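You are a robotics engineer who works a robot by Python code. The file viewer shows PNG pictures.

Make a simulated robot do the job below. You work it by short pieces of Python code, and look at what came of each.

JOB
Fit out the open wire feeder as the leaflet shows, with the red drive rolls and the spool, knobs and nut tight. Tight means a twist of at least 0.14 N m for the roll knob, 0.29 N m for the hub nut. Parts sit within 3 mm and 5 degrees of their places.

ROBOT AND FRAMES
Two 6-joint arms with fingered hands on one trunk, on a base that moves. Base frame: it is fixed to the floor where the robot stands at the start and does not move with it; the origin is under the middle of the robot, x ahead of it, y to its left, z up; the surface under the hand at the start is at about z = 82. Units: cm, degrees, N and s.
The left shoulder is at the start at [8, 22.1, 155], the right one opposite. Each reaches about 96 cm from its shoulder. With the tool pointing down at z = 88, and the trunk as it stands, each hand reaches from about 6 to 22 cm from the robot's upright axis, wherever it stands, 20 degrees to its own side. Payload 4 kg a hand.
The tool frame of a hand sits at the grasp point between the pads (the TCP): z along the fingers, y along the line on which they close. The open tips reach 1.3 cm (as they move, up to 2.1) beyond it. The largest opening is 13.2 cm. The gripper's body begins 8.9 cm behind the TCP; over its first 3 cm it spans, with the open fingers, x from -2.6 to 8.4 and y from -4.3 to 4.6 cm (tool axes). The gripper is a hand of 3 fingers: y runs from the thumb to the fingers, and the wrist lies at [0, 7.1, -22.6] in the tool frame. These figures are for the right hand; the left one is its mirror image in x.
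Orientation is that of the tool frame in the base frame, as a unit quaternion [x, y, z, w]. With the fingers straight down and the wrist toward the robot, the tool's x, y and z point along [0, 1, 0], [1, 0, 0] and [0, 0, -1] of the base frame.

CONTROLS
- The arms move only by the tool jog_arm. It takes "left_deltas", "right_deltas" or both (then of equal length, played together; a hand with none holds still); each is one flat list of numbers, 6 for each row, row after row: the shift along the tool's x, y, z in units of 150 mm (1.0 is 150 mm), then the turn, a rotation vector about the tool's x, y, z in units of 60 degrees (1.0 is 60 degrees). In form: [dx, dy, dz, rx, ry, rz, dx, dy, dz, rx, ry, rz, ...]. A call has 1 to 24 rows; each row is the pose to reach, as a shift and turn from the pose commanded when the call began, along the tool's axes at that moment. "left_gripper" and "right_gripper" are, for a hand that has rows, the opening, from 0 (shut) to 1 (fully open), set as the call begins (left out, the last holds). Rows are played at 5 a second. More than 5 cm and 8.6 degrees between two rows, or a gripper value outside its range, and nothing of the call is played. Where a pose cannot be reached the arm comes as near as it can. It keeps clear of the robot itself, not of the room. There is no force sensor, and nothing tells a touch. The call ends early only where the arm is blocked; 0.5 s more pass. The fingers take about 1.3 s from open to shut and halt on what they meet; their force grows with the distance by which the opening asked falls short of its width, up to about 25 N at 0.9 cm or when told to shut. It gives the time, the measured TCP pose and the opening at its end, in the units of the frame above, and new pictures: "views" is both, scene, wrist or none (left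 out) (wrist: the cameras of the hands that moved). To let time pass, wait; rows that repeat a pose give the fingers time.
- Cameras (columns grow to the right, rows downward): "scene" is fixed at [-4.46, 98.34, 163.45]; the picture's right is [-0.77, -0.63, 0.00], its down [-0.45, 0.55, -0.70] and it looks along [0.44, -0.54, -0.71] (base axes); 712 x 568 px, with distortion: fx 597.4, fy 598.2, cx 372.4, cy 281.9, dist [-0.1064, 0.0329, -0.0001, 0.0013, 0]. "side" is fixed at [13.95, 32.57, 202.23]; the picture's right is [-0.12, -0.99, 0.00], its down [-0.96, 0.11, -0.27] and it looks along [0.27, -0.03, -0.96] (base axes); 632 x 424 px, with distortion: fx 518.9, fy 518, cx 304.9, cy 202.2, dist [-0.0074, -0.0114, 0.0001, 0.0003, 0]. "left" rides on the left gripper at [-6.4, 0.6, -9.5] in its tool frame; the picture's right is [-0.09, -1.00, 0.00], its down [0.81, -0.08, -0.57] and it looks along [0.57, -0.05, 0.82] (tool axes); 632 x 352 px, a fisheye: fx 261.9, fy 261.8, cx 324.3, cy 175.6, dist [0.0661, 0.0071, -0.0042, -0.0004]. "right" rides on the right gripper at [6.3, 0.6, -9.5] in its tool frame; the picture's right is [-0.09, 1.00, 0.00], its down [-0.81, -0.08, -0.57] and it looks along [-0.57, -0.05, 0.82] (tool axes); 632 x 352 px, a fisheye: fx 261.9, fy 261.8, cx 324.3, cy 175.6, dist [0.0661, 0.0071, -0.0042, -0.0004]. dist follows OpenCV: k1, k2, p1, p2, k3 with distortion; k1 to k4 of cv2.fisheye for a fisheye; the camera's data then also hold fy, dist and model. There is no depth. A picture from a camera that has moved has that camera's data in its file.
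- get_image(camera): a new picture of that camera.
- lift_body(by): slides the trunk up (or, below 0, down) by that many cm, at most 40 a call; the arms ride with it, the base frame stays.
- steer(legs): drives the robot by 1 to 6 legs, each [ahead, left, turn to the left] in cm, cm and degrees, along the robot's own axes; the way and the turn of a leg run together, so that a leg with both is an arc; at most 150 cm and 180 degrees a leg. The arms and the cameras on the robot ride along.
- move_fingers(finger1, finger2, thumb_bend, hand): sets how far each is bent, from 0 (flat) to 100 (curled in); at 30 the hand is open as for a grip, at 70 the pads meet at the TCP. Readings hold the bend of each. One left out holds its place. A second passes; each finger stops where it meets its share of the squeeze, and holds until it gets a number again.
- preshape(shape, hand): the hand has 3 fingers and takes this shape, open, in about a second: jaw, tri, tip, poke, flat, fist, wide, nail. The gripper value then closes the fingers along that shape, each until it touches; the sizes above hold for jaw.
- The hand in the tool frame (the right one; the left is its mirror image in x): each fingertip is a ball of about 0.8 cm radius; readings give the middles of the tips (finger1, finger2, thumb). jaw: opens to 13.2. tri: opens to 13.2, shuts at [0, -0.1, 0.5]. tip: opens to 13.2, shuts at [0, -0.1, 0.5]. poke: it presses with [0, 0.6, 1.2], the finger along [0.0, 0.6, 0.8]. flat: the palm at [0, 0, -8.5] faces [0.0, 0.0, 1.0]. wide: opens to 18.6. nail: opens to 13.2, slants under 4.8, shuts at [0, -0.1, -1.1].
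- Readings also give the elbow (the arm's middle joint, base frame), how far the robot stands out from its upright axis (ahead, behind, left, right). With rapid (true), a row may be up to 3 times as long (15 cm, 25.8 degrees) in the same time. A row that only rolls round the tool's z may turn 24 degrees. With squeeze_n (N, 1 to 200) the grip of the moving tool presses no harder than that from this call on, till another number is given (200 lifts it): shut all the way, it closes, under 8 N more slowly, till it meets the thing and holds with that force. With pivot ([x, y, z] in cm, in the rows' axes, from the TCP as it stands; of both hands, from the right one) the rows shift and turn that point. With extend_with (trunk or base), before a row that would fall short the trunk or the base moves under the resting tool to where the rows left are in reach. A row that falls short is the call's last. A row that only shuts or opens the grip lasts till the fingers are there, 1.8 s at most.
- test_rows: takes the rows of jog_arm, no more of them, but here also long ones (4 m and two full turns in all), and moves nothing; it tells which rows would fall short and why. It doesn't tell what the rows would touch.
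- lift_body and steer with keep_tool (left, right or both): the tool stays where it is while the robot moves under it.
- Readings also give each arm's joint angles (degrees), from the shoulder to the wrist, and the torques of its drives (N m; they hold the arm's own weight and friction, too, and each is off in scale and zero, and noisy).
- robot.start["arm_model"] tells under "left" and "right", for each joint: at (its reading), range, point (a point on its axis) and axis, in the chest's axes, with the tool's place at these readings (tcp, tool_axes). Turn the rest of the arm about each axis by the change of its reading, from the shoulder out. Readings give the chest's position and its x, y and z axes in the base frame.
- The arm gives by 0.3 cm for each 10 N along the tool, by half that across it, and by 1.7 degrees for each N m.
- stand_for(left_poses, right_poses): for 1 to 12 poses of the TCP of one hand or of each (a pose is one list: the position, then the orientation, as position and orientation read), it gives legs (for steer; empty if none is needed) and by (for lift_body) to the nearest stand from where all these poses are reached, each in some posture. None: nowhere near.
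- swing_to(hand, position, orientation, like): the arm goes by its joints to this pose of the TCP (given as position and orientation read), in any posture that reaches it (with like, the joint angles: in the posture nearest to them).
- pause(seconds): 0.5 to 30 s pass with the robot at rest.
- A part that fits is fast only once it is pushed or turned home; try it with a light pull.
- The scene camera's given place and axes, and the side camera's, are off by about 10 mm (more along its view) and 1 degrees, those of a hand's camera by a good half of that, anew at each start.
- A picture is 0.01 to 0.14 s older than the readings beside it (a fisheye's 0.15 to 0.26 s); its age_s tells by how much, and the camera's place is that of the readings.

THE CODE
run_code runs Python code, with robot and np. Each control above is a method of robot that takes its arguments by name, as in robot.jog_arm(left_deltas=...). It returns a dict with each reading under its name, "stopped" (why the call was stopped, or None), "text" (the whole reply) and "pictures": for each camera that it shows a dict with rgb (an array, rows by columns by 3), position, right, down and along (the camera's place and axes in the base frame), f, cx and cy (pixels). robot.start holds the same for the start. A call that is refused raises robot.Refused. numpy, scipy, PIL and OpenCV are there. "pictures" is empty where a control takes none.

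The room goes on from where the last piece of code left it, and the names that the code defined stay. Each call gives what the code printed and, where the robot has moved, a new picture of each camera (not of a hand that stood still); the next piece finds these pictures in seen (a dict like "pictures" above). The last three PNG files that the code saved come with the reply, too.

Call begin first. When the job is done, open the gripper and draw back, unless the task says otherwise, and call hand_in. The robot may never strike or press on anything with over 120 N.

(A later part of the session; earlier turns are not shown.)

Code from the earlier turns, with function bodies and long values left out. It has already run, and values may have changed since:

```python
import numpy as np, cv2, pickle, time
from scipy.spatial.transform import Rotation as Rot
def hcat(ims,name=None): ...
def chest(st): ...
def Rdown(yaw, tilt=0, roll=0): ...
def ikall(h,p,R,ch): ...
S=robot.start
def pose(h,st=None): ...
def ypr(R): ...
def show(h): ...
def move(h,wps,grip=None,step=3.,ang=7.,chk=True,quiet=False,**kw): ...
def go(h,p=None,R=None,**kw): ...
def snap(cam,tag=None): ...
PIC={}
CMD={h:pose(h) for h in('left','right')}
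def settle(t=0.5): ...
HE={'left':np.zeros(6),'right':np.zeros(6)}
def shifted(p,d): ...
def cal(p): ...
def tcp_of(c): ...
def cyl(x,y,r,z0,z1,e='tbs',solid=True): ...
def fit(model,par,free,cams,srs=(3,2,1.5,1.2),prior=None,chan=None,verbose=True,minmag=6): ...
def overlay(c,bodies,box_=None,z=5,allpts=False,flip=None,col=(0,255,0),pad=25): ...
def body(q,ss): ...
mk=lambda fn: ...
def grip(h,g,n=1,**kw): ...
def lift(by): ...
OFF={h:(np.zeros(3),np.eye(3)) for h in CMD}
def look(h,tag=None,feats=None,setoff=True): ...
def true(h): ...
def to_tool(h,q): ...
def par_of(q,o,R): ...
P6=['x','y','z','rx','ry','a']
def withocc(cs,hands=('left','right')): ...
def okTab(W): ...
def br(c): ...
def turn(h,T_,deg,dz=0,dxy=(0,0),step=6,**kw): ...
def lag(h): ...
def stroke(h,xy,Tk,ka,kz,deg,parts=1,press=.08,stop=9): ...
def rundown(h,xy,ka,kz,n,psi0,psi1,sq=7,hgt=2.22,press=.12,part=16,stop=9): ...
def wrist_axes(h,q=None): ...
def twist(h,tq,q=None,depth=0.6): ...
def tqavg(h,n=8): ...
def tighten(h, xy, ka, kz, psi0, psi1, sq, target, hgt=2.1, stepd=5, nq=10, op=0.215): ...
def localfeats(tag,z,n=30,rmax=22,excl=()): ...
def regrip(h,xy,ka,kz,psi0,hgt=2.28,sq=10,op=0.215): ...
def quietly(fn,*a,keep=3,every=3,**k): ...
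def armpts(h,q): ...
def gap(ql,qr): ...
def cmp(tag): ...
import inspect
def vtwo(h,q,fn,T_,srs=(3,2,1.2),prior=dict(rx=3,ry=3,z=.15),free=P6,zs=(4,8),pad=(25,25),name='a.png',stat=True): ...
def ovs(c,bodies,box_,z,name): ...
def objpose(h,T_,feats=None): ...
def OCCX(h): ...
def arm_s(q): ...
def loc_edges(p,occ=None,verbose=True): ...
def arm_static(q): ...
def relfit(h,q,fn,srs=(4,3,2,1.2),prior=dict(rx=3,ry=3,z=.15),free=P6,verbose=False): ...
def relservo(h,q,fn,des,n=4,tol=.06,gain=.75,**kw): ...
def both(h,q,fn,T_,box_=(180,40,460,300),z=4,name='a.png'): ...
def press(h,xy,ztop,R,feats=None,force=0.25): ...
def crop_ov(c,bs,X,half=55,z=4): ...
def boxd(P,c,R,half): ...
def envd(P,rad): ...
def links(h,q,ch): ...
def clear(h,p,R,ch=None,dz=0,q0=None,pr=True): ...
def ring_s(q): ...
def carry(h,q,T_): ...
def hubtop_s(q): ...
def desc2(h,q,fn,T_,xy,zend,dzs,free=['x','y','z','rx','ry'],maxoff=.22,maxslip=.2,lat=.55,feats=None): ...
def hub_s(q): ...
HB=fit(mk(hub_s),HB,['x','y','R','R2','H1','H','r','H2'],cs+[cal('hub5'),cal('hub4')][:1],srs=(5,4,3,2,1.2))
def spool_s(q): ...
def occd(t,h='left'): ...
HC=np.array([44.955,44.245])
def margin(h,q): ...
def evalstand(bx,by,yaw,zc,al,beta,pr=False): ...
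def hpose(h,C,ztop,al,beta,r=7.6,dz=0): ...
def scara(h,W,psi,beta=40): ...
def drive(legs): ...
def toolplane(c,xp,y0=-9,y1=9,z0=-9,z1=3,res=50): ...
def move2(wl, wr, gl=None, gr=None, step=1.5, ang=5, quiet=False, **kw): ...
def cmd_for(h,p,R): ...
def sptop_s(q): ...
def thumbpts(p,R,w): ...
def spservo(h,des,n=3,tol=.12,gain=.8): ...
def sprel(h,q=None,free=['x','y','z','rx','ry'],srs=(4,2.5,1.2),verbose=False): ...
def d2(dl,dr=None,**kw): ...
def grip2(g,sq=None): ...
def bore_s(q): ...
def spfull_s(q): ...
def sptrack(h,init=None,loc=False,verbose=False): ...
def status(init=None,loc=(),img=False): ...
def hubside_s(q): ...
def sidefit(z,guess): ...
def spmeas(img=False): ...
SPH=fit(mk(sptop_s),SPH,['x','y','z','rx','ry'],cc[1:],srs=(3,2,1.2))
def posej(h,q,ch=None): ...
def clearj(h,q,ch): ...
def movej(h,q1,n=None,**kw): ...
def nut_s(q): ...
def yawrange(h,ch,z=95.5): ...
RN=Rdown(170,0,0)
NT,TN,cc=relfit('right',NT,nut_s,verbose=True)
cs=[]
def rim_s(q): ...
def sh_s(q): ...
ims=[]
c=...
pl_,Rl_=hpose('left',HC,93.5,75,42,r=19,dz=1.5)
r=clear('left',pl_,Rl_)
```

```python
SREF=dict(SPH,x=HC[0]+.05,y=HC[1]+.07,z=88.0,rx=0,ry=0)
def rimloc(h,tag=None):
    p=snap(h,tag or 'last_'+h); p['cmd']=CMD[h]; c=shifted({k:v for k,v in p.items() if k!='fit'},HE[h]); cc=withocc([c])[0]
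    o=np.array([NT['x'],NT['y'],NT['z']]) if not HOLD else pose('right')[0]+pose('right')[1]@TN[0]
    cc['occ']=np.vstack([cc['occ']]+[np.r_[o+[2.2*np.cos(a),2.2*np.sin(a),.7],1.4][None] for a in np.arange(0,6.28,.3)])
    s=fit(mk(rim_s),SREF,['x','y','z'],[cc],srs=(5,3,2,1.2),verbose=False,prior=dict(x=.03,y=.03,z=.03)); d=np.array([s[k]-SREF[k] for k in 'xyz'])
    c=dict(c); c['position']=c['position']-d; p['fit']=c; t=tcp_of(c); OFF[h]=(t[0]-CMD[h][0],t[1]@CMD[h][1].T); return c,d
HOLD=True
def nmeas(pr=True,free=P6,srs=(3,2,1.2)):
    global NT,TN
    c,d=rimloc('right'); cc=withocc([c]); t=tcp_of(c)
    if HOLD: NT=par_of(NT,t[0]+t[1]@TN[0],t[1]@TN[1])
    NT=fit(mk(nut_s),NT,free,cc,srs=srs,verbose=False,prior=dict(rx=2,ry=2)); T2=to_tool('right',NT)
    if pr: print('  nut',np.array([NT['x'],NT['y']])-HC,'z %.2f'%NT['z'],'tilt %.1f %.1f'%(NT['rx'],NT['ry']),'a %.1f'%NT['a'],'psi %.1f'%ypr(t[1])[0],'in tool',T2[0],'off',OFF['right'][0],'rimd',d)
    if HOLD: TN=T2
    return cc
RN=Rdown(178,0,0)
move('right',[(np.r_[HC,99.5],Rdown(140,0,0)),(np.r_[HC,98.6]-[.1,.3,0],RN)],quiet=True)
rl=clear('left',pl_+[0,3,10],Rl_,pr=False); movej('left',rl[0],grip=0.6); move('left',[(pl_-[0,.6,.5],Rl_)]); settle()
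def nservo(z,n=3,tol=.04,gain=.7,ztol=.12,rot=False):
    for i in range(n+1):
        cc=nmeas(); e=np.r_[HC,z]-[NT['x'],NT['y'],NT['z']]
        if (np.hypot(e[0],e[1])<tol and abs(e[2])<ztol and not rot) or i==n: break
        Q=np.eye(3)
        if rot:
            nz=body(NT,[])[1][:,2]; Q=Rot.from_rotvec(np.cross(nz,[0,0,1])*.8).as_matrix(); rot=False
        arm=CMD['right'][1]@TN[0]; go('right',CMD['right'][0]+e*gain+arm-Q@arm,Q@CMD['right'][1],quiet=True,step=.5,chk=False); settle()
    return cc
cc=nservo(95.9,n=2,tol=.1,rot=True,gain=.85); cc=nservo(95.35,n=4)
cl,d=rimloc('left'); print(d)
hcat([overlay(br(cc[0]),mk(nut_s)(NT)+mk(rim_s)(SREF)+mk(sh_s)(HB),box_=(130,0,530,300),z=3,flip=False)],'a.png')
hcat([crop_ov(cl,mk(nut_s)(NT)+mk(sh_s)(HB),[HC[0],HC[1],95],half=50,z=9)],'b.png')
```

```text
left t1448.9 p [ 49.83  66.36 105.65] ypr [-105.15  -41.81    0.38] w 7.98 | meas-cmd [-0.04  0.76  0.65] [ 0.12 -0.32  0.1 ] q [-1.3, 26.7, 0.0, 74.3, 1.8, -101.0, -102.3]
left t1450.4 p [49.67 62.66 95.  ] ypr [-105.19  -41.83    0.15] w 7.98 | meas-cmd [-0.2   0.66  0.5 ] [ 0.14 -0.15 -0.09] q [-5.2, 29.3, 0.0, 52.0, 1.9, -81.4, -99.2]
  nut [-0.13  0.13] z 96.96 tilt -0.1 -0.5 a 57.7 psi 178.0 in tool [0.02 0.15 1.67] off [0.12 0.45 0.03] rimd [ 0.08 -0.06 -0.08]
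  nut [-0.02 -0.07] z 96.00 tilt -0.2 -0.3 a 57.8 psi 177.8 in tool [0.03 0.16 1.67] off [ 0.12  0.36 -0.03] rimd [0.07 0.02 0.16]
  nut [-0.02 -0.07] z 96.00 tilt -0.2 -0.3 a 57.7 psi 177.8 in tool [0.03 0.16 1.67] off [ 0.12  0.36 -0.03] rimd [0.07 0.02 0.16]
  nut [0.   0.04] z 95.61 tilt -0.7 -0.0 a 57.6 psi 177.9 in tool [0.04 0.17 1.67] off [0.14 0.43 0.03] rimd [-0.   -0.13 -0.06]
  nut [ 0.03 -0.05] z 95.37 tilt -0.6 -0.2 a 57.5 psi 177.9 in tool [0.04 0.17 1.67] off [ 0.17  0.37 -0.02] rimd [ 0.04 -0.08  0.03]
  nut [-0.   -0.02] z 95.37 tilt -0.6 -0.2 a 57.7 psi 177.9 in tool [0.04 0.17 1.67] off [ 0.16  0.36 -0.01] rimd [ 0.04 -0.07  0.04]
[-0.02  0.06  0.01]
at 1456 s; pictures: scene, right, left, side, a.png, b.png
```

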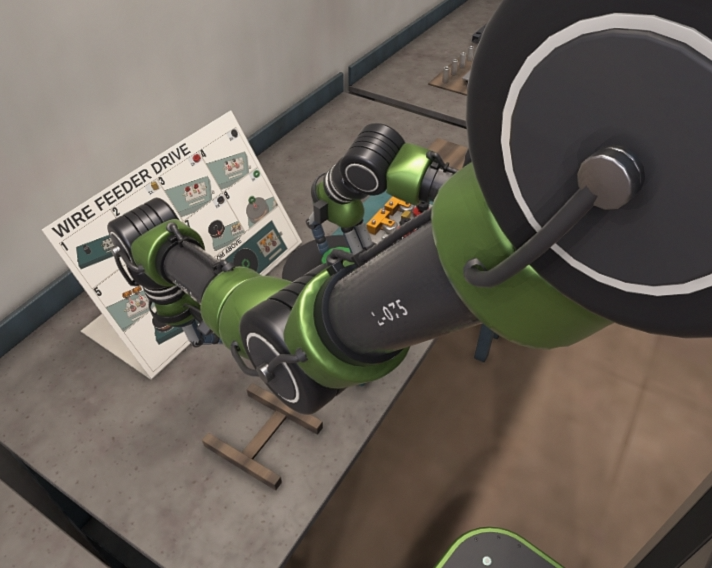

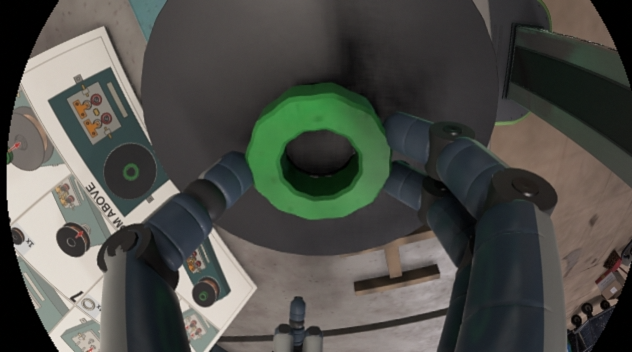

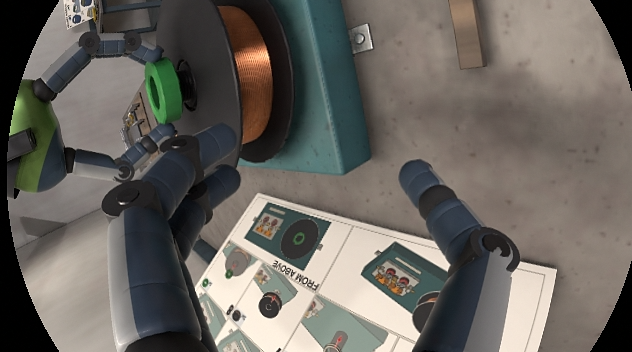

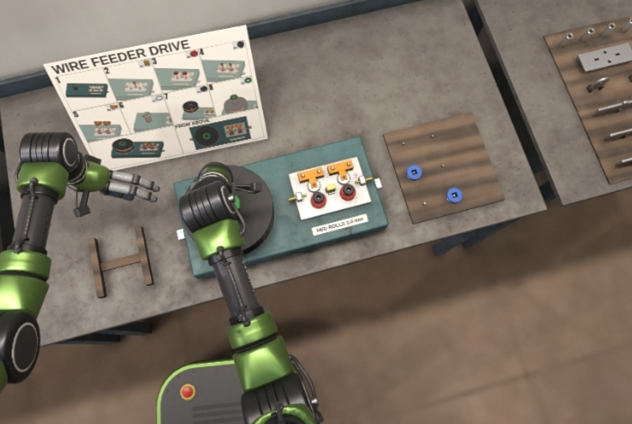

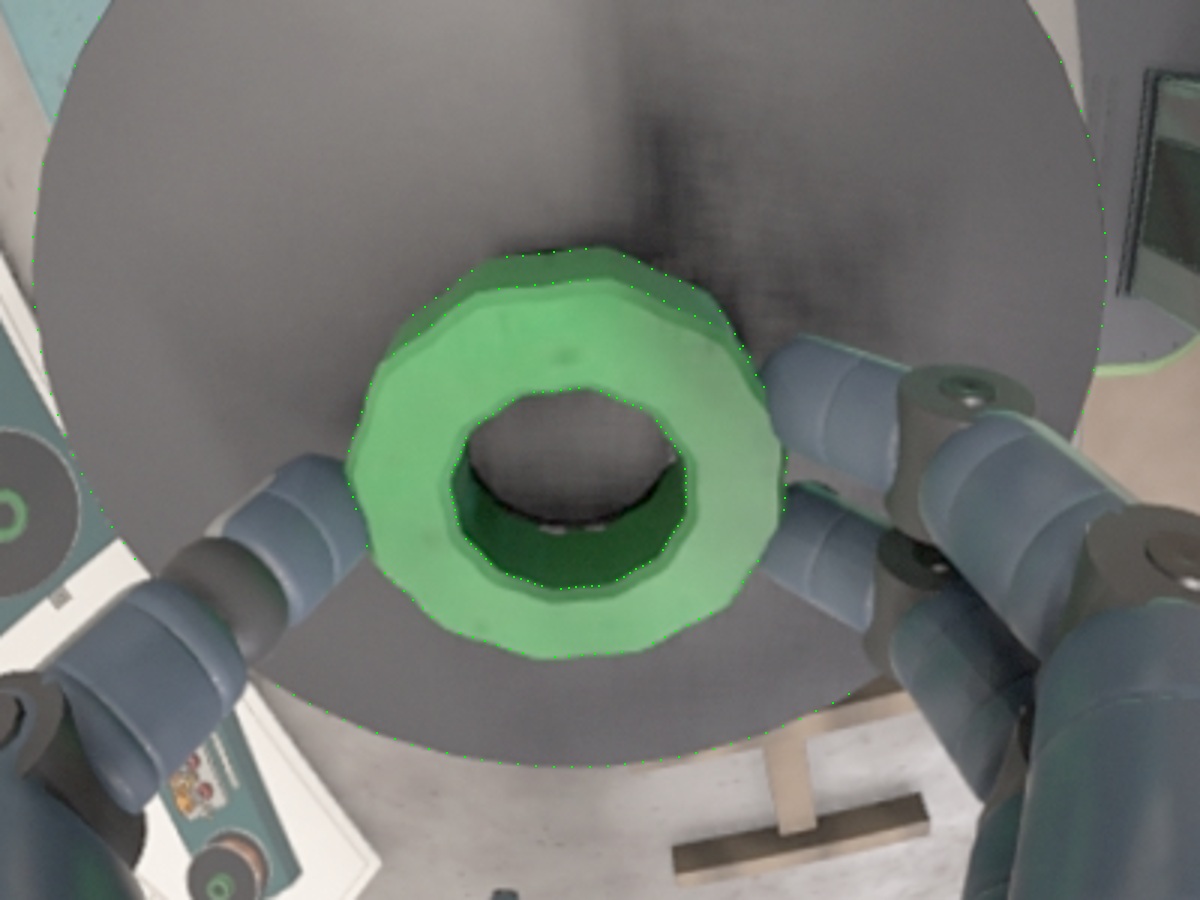

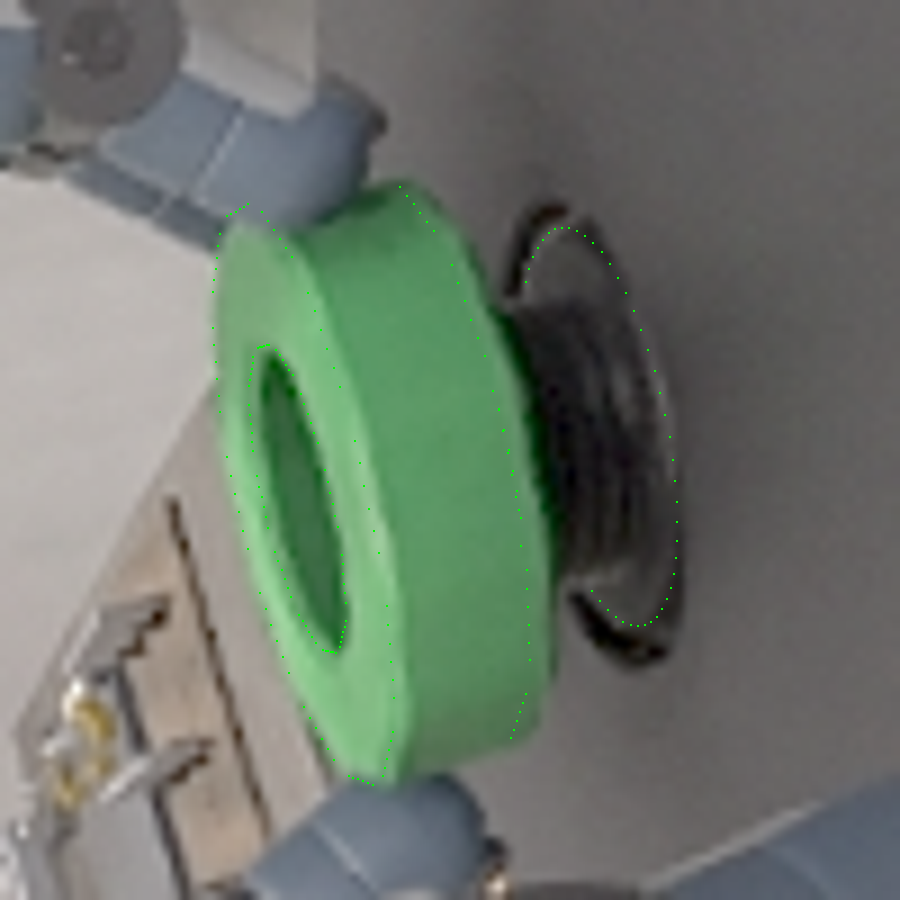

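```python
def tw(h='right',n=8):
    return twist(h,tqavg(h,n)[0][4:])[0]
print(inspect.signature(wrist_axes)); B0=tw(n=12); print('baseline',B0)
def ndesc(n=12,dz=.12,maxoff=.16,zmin=93.5):
    nmeas(False); z0=OFF['right'][0][2]
    for i in range(n):
        e=HC-[NT['x'],NT['y']]; go('right',CMD['right'][0]+[e[0]*.5,e[1]*.5,-dz],quiet=True,chk=False); settle(); cc=nmeas()
        print('     tq',S['right_joint torques'][1],S['right_joint torques'][3])
        if OFF['right'][0][2]-z0>maxoff or NT['z']<zmin: break
    return cc
cc=ndesc()
cl,d=rimloc('left')
hcat([overlay(br(cc[0]),mk(nut_s)(NT),box_=(230,70,410,230),z=6,flip=False)],'a.png')
hcat([crop_ov(cl,mk(nut_s)(NT)+mk(sh_s)(HB),[HC[0],HC[1],95],half=50,z=9)],'b.png')
```

```text
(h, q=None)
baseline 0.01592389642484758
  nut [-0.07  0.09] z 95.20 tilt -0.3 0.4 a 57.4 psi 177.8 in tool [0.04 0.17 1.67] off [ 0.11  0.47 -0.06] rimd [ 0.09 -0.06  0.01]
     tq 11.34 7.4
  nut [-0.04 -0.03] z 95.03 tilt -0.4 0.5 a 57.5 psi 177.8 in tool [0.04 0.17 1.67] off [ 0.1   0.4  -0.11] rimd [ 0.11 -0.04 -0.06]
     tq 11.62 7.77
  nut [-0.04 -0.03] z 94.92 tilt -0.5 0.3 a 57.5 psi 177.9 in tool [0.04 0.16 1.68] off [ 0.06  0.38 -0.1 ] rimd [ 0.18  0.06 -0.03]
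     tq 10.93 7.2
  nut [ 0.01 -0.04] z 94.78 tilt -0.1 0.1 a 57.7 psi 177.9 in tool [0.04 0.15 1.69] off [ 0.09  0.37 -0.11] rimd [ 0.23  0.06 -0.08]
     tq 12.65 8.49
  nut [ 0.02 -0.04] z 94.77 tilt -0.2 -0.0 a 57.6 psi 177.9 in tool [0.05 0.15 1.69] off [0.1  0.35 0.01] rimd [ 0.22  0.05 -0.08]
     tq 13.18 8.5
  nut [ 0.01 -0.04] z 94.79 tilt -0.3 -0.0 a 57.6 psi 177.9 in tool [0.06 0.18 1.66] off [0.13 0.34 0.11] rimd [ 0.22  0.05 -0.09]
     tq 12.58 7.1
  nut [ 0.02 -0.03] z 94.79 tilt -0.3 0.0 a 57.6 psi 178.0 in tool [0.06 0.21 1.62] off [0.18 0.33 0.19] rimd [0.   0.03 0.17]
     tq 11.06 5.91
at 1469 s; pictures: scene, right, side, a.png, b.png
```

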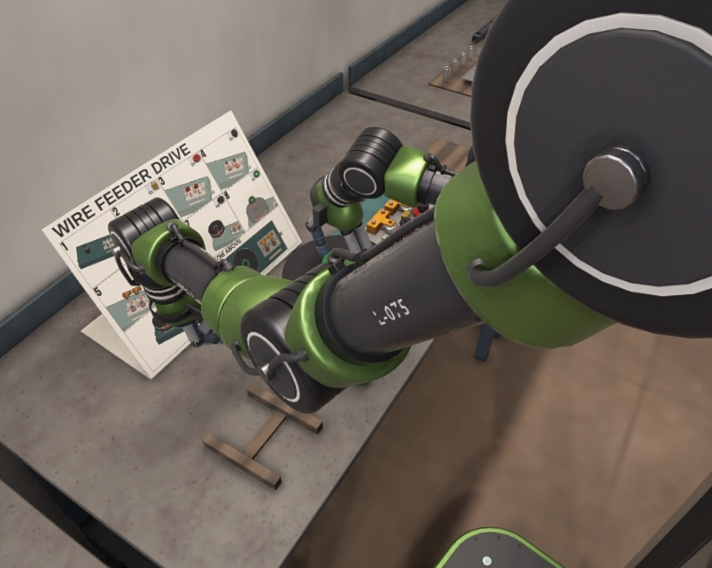

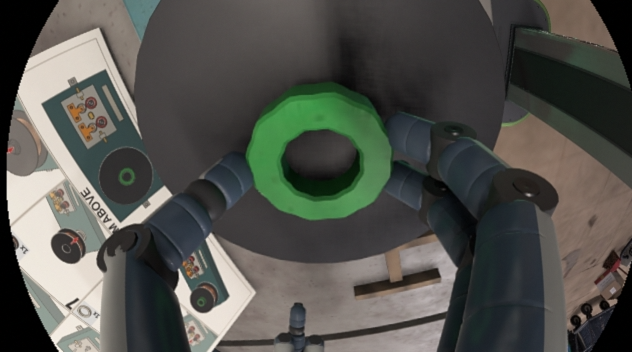

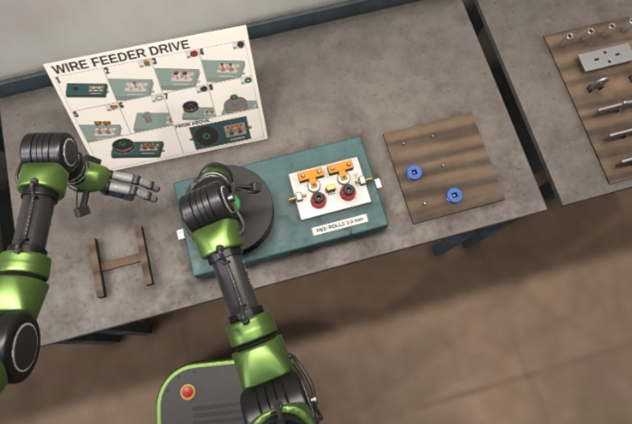

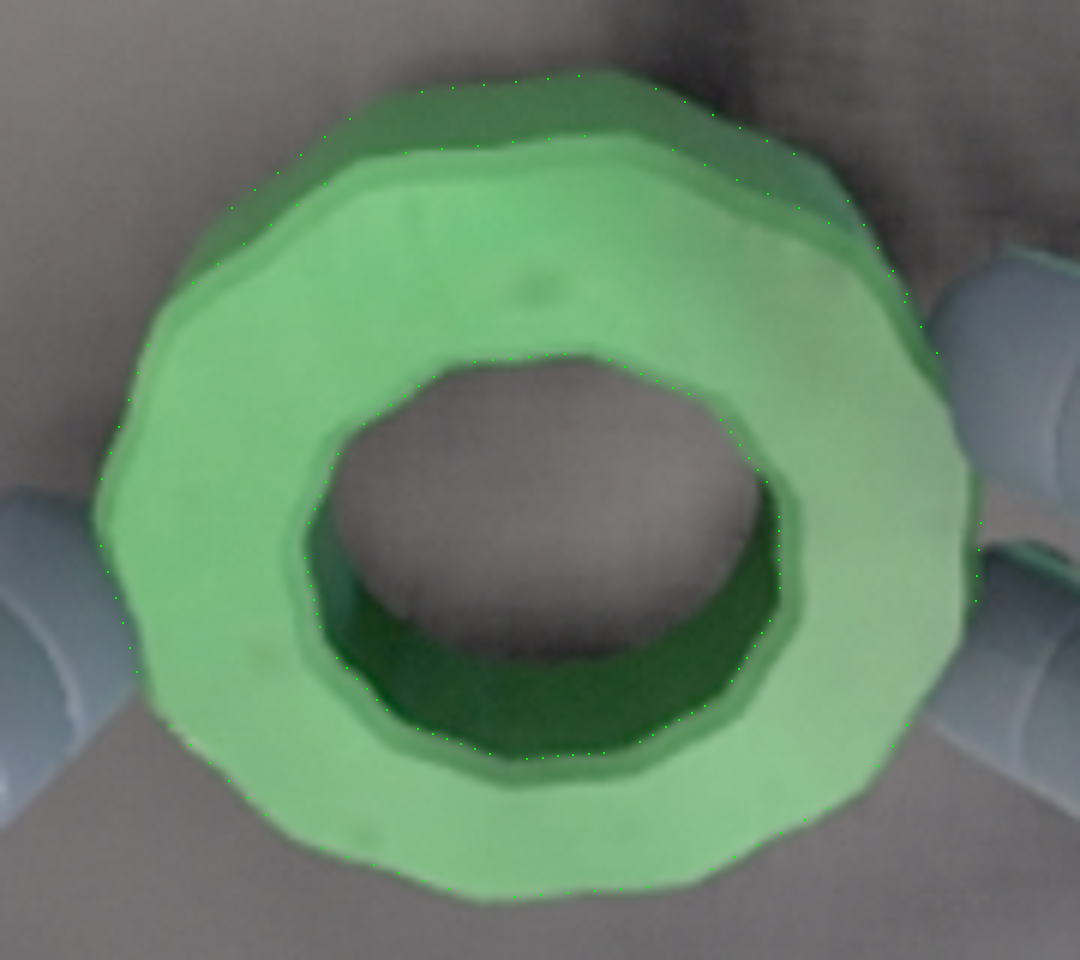

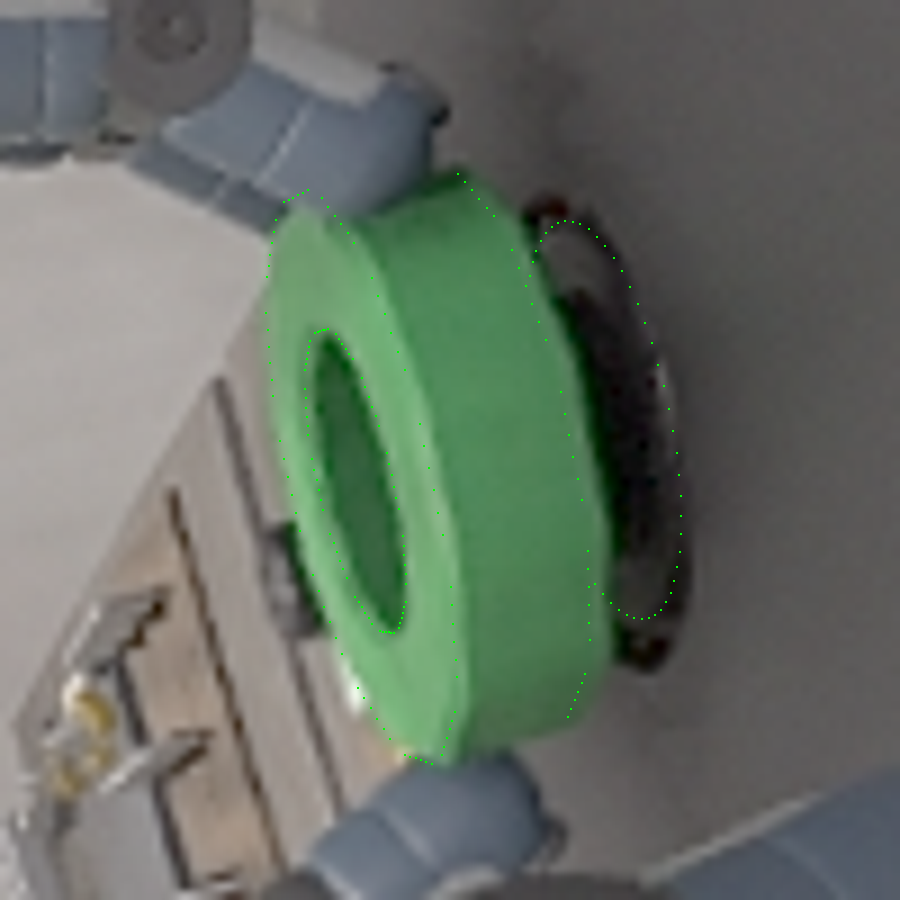

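```python
PITCH=.3
go('right',CMD['right'][0]+[0,0,.13],quiet=True,chk=False); settle(); nmeas()
def nstep(deg,dz=None,lat=.5):
    e=HC-[NT['x'],NT['y']]; turn('right',TN,deg,dz=PITCH*deg/360 if dz is None else dz,dxy=e*lat); settle(); return nmeas()
for i in range(8):
    cc=nstep(-15)
    print('     twist %.2f'%(tw(n=2)-B0),'lag %.1f'%lag('right'),'tq',S['right_joint torques'][1],S['right_joint torques'][3])
cl,d=rimloc('left')
hcat([crop_ov(cl,mk(nut_s)(NT)+mk(sh_s)(HB),[HC[0],HC[1],95],half=50,z=9)],'b.png')
```

```text
nut [ 0.01 -0.03] z 94.78 tilt -0.2 0.0 a 57.7 psi 178.0 in tool [0.07 0.21 1.65] off [0.17 0.34 0.08] rimd [0.   0.02 0.17]
  nut [-0.02 -0.03] z 94.77 tilt -0.4 -0.0 a 43.0 psi 163.1 in tool [0.08 0.18 1.65] off [0.1  0.35 0.09] rimd [0.19 0.03 0.08]
     twist 0.05 lag 0.1 tq 12.1 7.13
  nut [-0.02 -0.05] z 94.77 tilt -0.2 0.1 a 27.9 psi 148.0 in tool [0.08 0.18 1.64] off [0.1  0.31 0.08] rimd [0.2  0.09 0.03]
     twist -0.01 lag 0.0 tq 13.6 7.53
  nut [-0.02 -0.02] z 94.75 tilt -0.3 0.2 a 12.6 psi 132.9 in tool [0.09 0.14 1.64] off [0.07 0.35 0.08] rimd [ 0.08 -0.1   0.03]
     twist 0.01 lag -0.1 tq 13.62 7.31
  nut [-0.04 -0.01] z 94.74 tilt -0.1 0.2 a -2.2 psi 118.0 in tool [0.1  0.14 1.63] off [0.05 0.35 0.08] rimd [ 0.15 -0.12 -0.04]
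     twist 0.00 lag 0.0 tq 15.99 7.17
  nut [-0.02 -0.01] z 94.75 tilt -0.2 0.4 a -17.3 psi 102.9 in tool [0.1  0.14 1.62] off [0.05 0.34 0.09] rimd [-0.07  0.02 -0.05]
     twist -0.00 lag -0.1 tq 15.58 7.36
  nut [-0.04  0.01] z 94.71 tilt -0.2 0.2 a -31.9 psi 88.2 in tool [0.1  0.08 1.62] off [0.02 0.43 0.07] rimd [ 0.1   0.05 -0.1 ]
     twist -0.00 lag 0.2 tq 16.99 6.85
  nut [-0.05  0.02] z 94.71 tilt -0.2 0.2 a -46.7 psi 73.4 in tool [0.09 0.1  1.61] off [-0.02  0.42  0.07] rimd [ 0.07 -0.13 -0.07]
     twist 0.04 lag 0.4 tq 16.93 6.74
  nut [-0.04  0.02] z 94.69 tilt 0.0 0.2 a -61.6 psi 58.4 in tool [0.12 0.08 1.58] off [0.   0.43 0.03] rimd [ 0.05 -0.16 -0.14]
     twist 0.07 lag 0.4 tq 17.73 6.48
at 1491 s; pictures: scene, right, side, b.png
```

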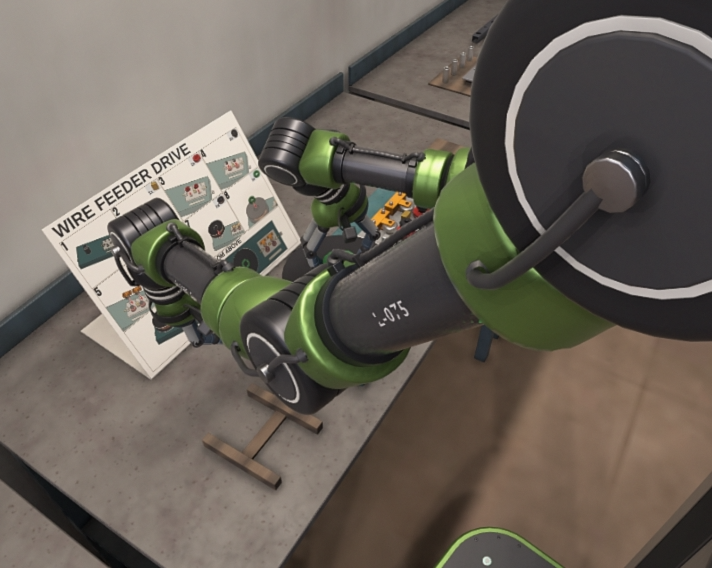

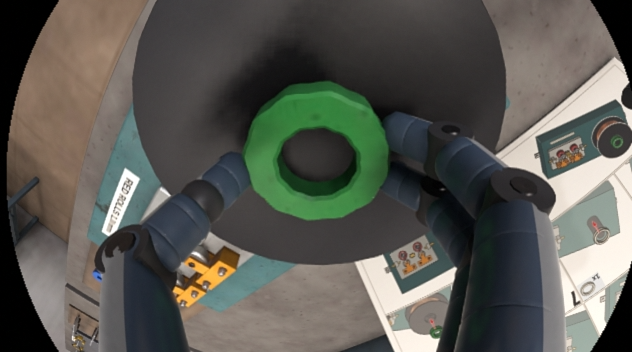

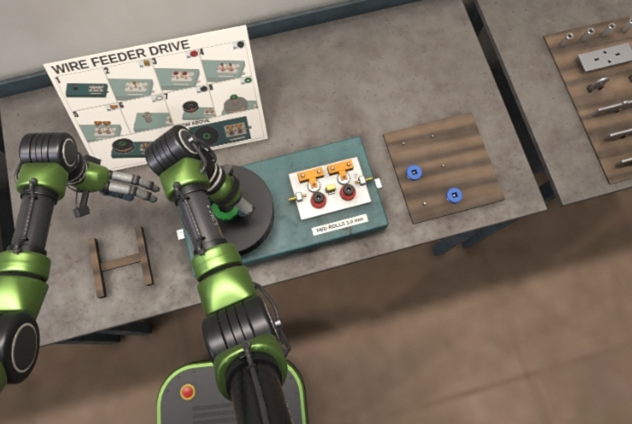

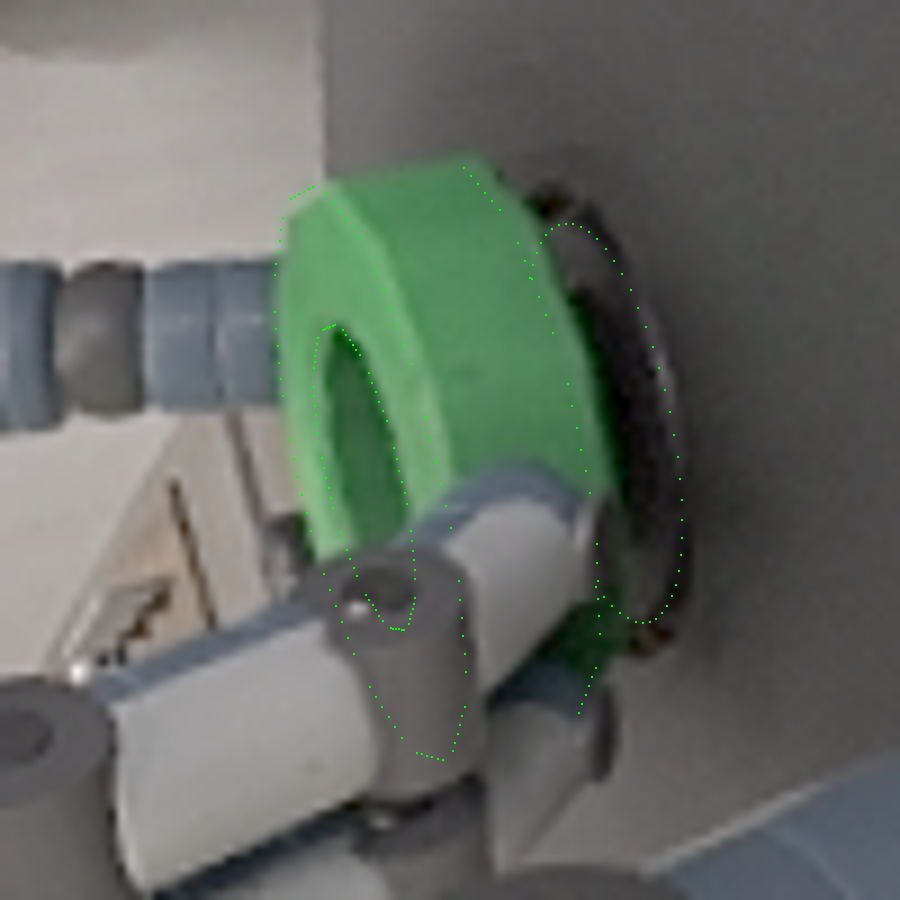

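```python
TDES=np.array([0.03,0.15,1.66]); TOT=120
def nregrip(sq=12,psi0=178,zt=1.66):
    global HOLD,TN,NT
    go('right',CMD['right'][0]+[0,0,.12],quiet=True,chk=False); grip('right',0.56,n=1); settle(); HOLD=False
    nmeas(False,free=['x','y','z','a']); psi=ypr(true('right')[1])[0]%360
    tgt=NT['a']+30*np.round((psi0-NT['a'])/30)
    if tgt>181: tgt-=30
    turn('right',(TDES,None),tgt-psi,dz=.1,step=7); settle()
    for i in range(5):
        nmeas(False,free=['x','y','z','a']); T2=to_tool('right',NT); e=T2[0]-[TDES[0],TDES[1],zt]
        if np.abs(e).max()<.07 or i==4: break
        go('right',CMD['right'][0]+CMD['right'][1]@e*.7,quiet=True,chk=False); settle()
    z0=OFF['right'][0].copy(); B=tw(n=2)
    grip('right',0.0,n=1,squeeze_n=sq); settle(.8); nmeas(False); TN=to_tool('right',NT); HOLD=True
    print('regrip: nut',np.array([NT['x'],NT['y']])-HC,'z %.2f a %.1f tilt %.1f %.1f'%(NT['z'],NT['a'],NT['rx'],NT['ry']),'in tool',TN[0],'w',S['right_gripper_width'],'free off',z0,'free twist %.2f'%B)
def nstroke(step=30,n=4,zstop=93.85):
    global TOT
    for i in range(n):
        if ypr(true('right')[1])[0]%360-step<55: break
        a0=NT['a']; quietly(nstep,-step,lat=0) if False else None
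        turn('right',TN,-step,dz=-PITCH*step/360); settle(); nmeas(False); TOT+=step; t=tw(n=2)-B0
        print('   tot',TOT,'z %.2f'%NT['z'],'xy',np.array([NT['x'],NT['y']])-HC,'tilt %.1f %.1f'%(NT['rx'],NT['ry']),'in tool',TN[0],'rel a %.1f'%((NT['a']-ypr(true('right')[1])[0]+15)%30-15),'twist %.2f'%t,'lag %.1f'%lag('right'),'offz %.2f'%OFF['right'][0][2])
        if NT['z']<zstop or abs(t)>.2 or abs(lag('right'))>1.5: return True
    return False
for k in range(3):
    nregrip()
    if nstroke(): break
```

```text
regrip: nut [ 0.   -0.04] z 94.69 a -61.7 tilt 0.1 -0.1 in tool [0.07 0.2  1.61] w 5.46 free off [ 0.24  0.4  -0.36] free twist 0.02
   tot 150 z 94.66 xy [-0.03 -0.03] tilt 0.0 -0.1 in tool [0.07 0.12 1.63] rel a 0.2 twist 0.05 lag 0.1 offz -0.37
   tot 180 z 94.64 xy [-0.03 -0.  ] tilt 0.1 -0.2 in tool [0.07 0.11 1.61] rel a 0.4 twist -0.04 lag -0.0 offz -0.39
   tot 210 z 94.62 xy [-0.06  0.  ] tilt -0.2 -0.2 in tool [0.1  0.13 1.6 ] rel a 0.1 twist -0.03 lag 0.1 offz -0.39
IK trouble row 4 of 5 [44.76 43.58 96.59] [58.04 -0.26  0.3 ] [ -17.48   26.75    0.     59.68  -27.85 -115.    -47.59] err 0.45
Traceback (most recent call last):
  File "code157", line 27, in <module>
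    if nstroke(): break
       ~~~~~~~^^
  File "code157", line 21, in nstroke
    turn('right',TN,-step,dz=-PITCH*step/360); settle(); nmeas(False); TOT+=step; t=tw(n=2)-B0
    ~~~~^^^^^^^^^^^^^^^^^^^^^^^^^^^^^^^^^^^^^
  File "code66", line 5, in turn
    return move(h,w,quiet=True,ang=8.4,**kw)
RuntimeError: ik
at 1514 s; pictures: scene, right, side
```

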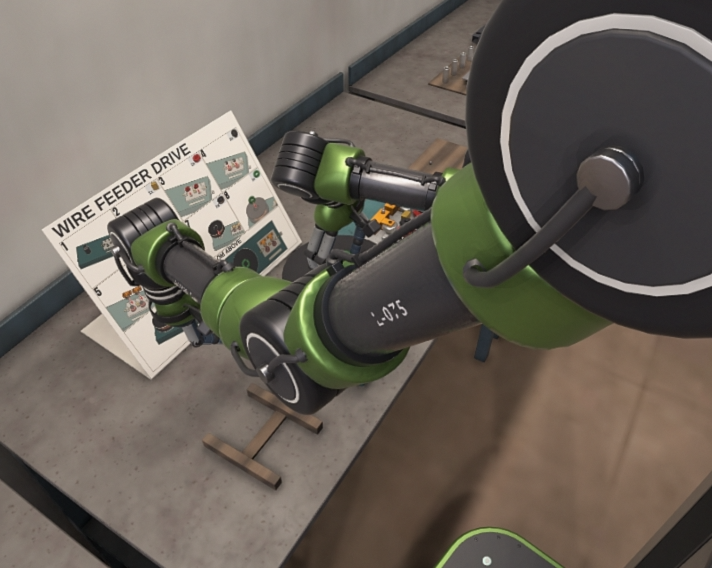

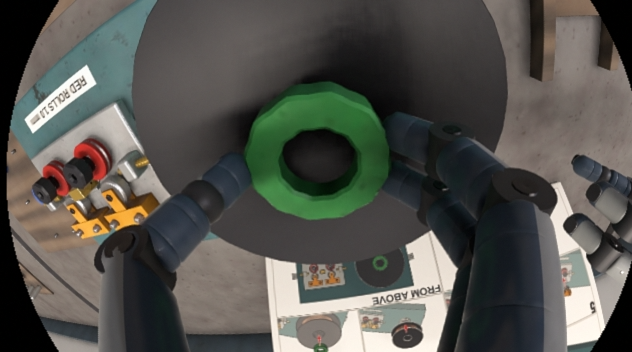

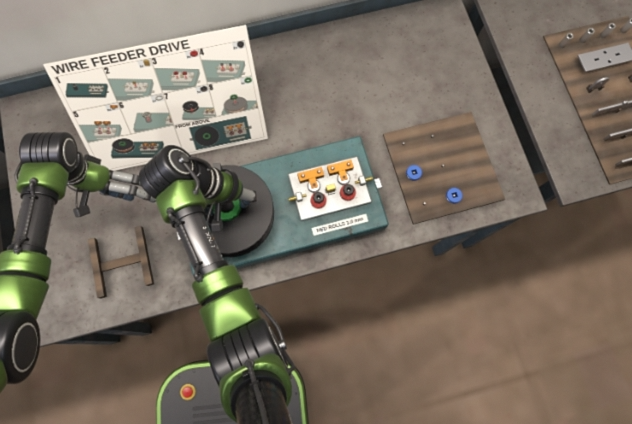

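```python
print(S['chest position'],S['right_joint angles']); show('right'); show('left')
for k in range(4):
    nregrip()
    if nstroke(n=3): break
```

```text
[-10.42, 56.24, 156.54] [-20.4, 21.1, 0.0, 68.9, -37.6, -103.2, -73.3]
right t1513.7 p [44.97 44.09 96.26] ypr [88.28 -0.34  0.01] w 5.47 | meas-cmd [ 0.12  0.48 -0.35] [ 0.07 -0.3   0.24] q [-20.4, 21.1, 0.0, 68.9, -37.6, -103.2, -73.3]
left t1513.7 p [49.8  62.53 95.12] ypr [-105.07  -41.98    0.12] w 7.98 | meas-cmd [-0.07  0.53  0.62] [-0.   -0.09  0.01] q [-5.2, 29.3, 0.0, 52.0, 1.9, -81.5, -99.2]
regrip: nut [ 0.02 -0.04] z 94.62 a -151.5 tilt 0.2 0.0 in tool [0.07 0.21 1.58] w 5.45 free off [ 0.26  0.43 -0.4 ] free twist -0.00
   tot 240 z 94.59 xy [-0.02 -0.04] tilt 0.1 0.1 in tool [0.07 0.19 1.62] rel a -0.2 twist -0.10 lag -0.1 offz -0.42
   tot 270 z 94.57 xy [-0.03 -0.03] tilt 0.2 -0.2 in tool [0.08 0.21 1.62] rel a -0.4 twist -0.05 lag -0.0 offz -0.41
   tot 300 z 94.55 xy [-0.06  0.02] tilt 0.3 -0.1 in tool [0.11 0.21 1.62] rel a -0.3 twist 0.02 lag 0.1 offz -0.41
regrip: nut [-0.01 -0.04] z 94.55 a 118.5 tilt -0.2 0.4 in tool [0.02 0.17 1.65] w 5.44 free off [ 0.26  0.39 -0.38] free twist 0.11
   tot 330 z 94.52 xy [-0.02 -0.04] tilt -0.0 0.2 in tool [0.01 0.17 1.67] rel a 0.3 twist -0.06 lag 0.1 offz -0.42
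   tot 360 z 94.49 xy [-0.04 -0.02] tilt -0.2 0.2 in tool [-0.01  0.15  1.67] rel a 0.2 twist -0.05 lag -0.0 offz -0.42
   tot 390 z 94.46 xy [-0.05  0.  ] tilt -0.0 0.2 in tool [-0.    0.15  1.68] rel a 0.4 twist -0.03 lag 0.1 offz -0.41
regrip: nut [ 0.01 -0.06] z 94.46 a 29.0 tilt -0.2 -0.2 in tool [-0.02  0.19  1.67] w 5.43 free off [ 0.31  0.35 -0.38] free twist 0.03
   tot 420 z 94.44 xy [-0.01 -0.04] tilt -0.2 0.0 in tool [-0.01  0.19  1.68] rel a 0.1 twist -0.03 lag -0.1 offz -0.39
   tot 450 z 94.41 xy [-0.04 -0.03] tilt -0.0 0.0 in tool [0.   0.18 1.68] rel a 0.1 twist -0.07 lag -0.1 offz -0.40
   tot 480 z 94.39 xy [-0.04 -0.01] tilt -0.1 0.3 in tool [-0.    0.19  1.71] rel a 0.1 twist 0.01 lag 0.1 offz -0.36
regrip: nut [ 0.   -0.04] z 94.37 a -60.5 tilt 0.3 -0.0 in tool [0.05 0.18 1.56] w 5.48 free off [ 0.21  0.37 -0.37] free twist -0.03
   tot 510 z 94.35 xy [-0.01 -0.03] tilt 0.1 -0.0 in tool [0.06 0.17 1.56] rel a -0.3 twist 0.00 lag 0.2 offz -0.41
   tot 540 z 94.33 xy [-0.02 -0.02] tilt -0.1 -0.1 in tool [0.06 0.18 1.58] rel a -0.0 twist -0.11 lag 0.1 offz -0.38
   tot 570 z 94.31 xy [-0.05  0.01] tilt 0.0 -0.2 in tool [0.08 0.2  1.55] rel a -0.1 twist -0.01 lag 0.2 offz -0.40
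at 1597 s; pictures: scene, right, side
```

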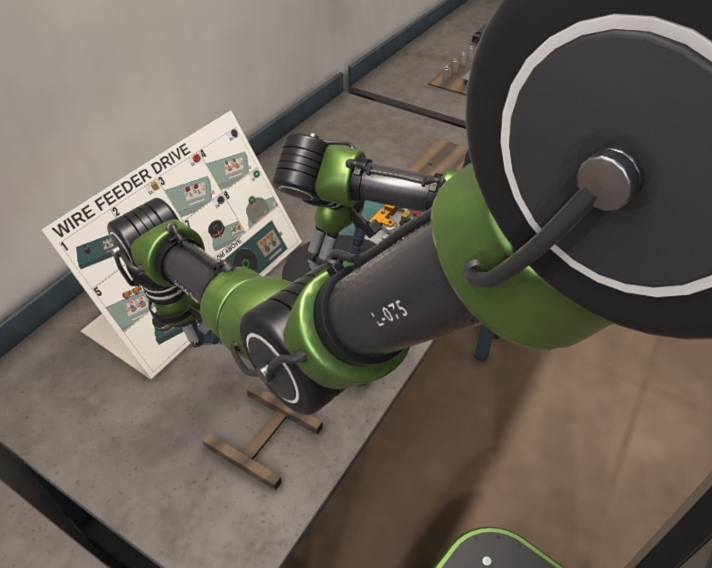

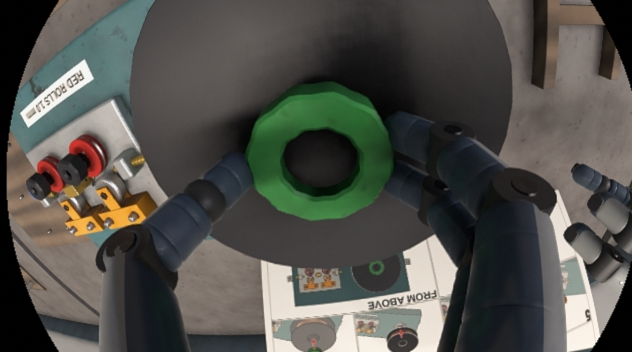

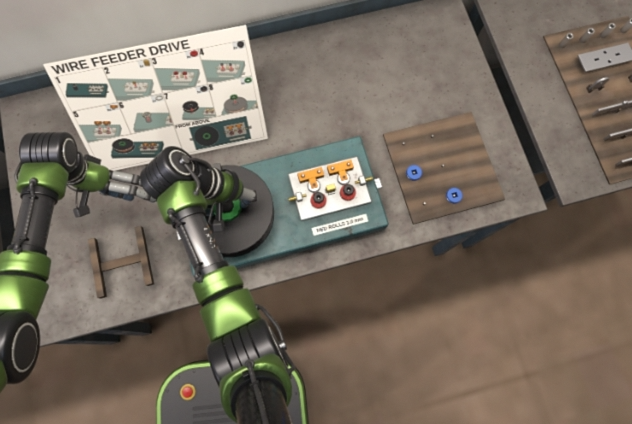

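```python
for k in range(7):
    nregrip()
    if nstroke(n=3,zstop=93.88): break
cl,d=rimloc('left')
hcat([crop_ov(cl,mk(nut_s)(NT)+mk(sh_s)(HB),[HC[0],HC[1],95],half=50,z=9)],'b.png')
```

```text
regrip: nut [ 0.01 -0.05] z 94.30 a -150.5 tilt 0.2 0.2 in tool [0.08 0.19 1.62] w 5.45 free off [ 0.29  0.43 -0.37] free twist 0.06
   tot 600 z 94.30 xy [-0.01 -0.02] tilt 0.4 -0.1 in tool [0.09 0.21 1.62] rel a 0.1 twist 0.07 lag 0.1 offz -0.39
   tot 630 z 94.27 xy [-0.03 -0.03] tilt 0.1 -0.1 in tool [0.1  0.18 1.64] rel a 0.1 twist -0.06 lag 0.2 offz -0.38
   tot 660 z 94.24 xy [-0.05  0.  ] tilt 0.2 -0.1 in tool [0.12 0.2  1.61] rel a 0.1 twist 0.00 lag 0.1 offz -0.40
regrip: nut [ 0.02 -0.05] z 94.23 a 119.6 tilt -0.2 0.2 in tool [0.01 0.15 1.66] w 5.47 free off [ 0.27  0.42 -0.4 ] free twist 0.01
   tot 690 z 94.22 xy [-0.02 -0.05] tilt -0.0 0.2 in tool [0.02 0.17 1.67] rel a -0.0 twist 0.03 lag -0.0 offz -0.41
   tot 720 z 94.19 xy [-0.03 -0.02] tilt -0.1 0.1 in tool [0.01 0.13 1.68] rel a 0.1 twist -0.05 lag 0.0 offz -0.41
   tot 750 z 94.16 xy [-0.03  0.01] tilt -0.0 0.1 in tool [-0.    0.13  1.69] rel a 0.3 twist -0.01 lag 0.2 offz -0.40
regrip: nut [ 0.02 -0.04] z 94.16 a 30.2 tilt -0.1 -0.1 in tool [-0.    0.14  1.62] w 5.48 free off [ 0.27  0.37 -0.45] free twist 0.01
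   tot 780 z 94.14 xy [-0.02 -0.04] tilt -0.1 -0.1 in tool [-0.01  0.11  1.63] rel a 0.4 twist 0.10 lag 0.0 offz -0.47
   tot 810 z 94.12 xy [-0.02 -0.02] tilt -0.2 0.0 in tool [-0.02  0.1   1.67] rel a 0.3 twist -0.05 lag 0.0 offz -0.43
   tot 840 z 94.09 xy [-0.04  0.01] tilt -0.2 -0.0 in tool [-0.02  0.09  1.66] rel a 0.6 twist 0.02 lag 0.1 offz -0.44
regrip: nut [-0.   -0.04] z 94.09 a -59.0 tilt -0.1 -0.2 in tool [0.01 0.14 1.6 ] w 5.49 free off [ 0.18  0.43 -0.45] free twist 0.03
   tot 870 z 94.06 xy [-0.04 -0.02] tilt -0.0 -0.1 in tool [0.03 0.16 1.62] rel a 0.1 twist -0.04 lag 0.0 offz -0.47
   tot 900 z 94.05 xy [-0.03  0.01] tilt -0.2 -0.2 in tool [0.02 0.15 1.65] rel a 0.2 twist -0.06 lag 0.3 offz -0.44
   tot 930 z 94.02 xy [-0.06  0.01] tilt -0.1 -0.2 in tool [0.04 0.11 1.63] rel a 0.2 twist 0.14 lag 0.1 offz -0.45
regrip: nut [-0.01 -0.03] z 94.02 a -148.6 tilt 0.2 -0.1 in tool [0.   0.16 1.67] w 5.48 free off [ 0.29  0.38 -0.43] free twist -0.01
   tot 960 z 93.99 xy [-0.03 -0.01] tilt 0.2 0.1 in tool [0.   0.11 1.68] rel a 0.3 twist -0.04 lag 0.0 offz -0.45
   tot 990 z 93.96 xy [-0.06 -0.01] tilt 0.1 0.1 in tool [0.   0.12 1.66] rel a 0.1 twist 0.05 lag 0.1 offz -0.48
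   tot 1020 z 93.95 xy [-0.04  0.03] tilt 0.2 -0.1 in tool [0.   0.12 1.64] rel a 0.5 twist -0.00 lag 0.1 offz -0.48
regrip: nut [-0.02 -0.05] z 93.94 a 121.7 tilt 0.0 0.2 in tool [-0.01  0.14  1.67] w 5.45 free off [ 0.18  0.39 -0.41] free twist -0.04
   tot 1050 z 93.92 xy [-0.02 -0.03] tilt 0.1 0.1 in tool [-0.03  0.13  1.67] rel a 0.3 twist -0.04 lag 0.1 offz -0.43
   tot 1080 z 93.88 xy [-0.05  0.01] tilt -0.1 0.0 in tool [-0.01  0.12  1.65] rel a 0.2 twist 0.04 lag -0.1 offz -0.46
   tot 1110 z 93.89 xy [-0.06  0.04] tilt 0.2 0.0 in tool [-0.06  0.08  1.65] rel a 2.5 twist 0.22 lag 0.5 offz -0.43
at 1721 s; pictures: scene, right, side, b.png
```

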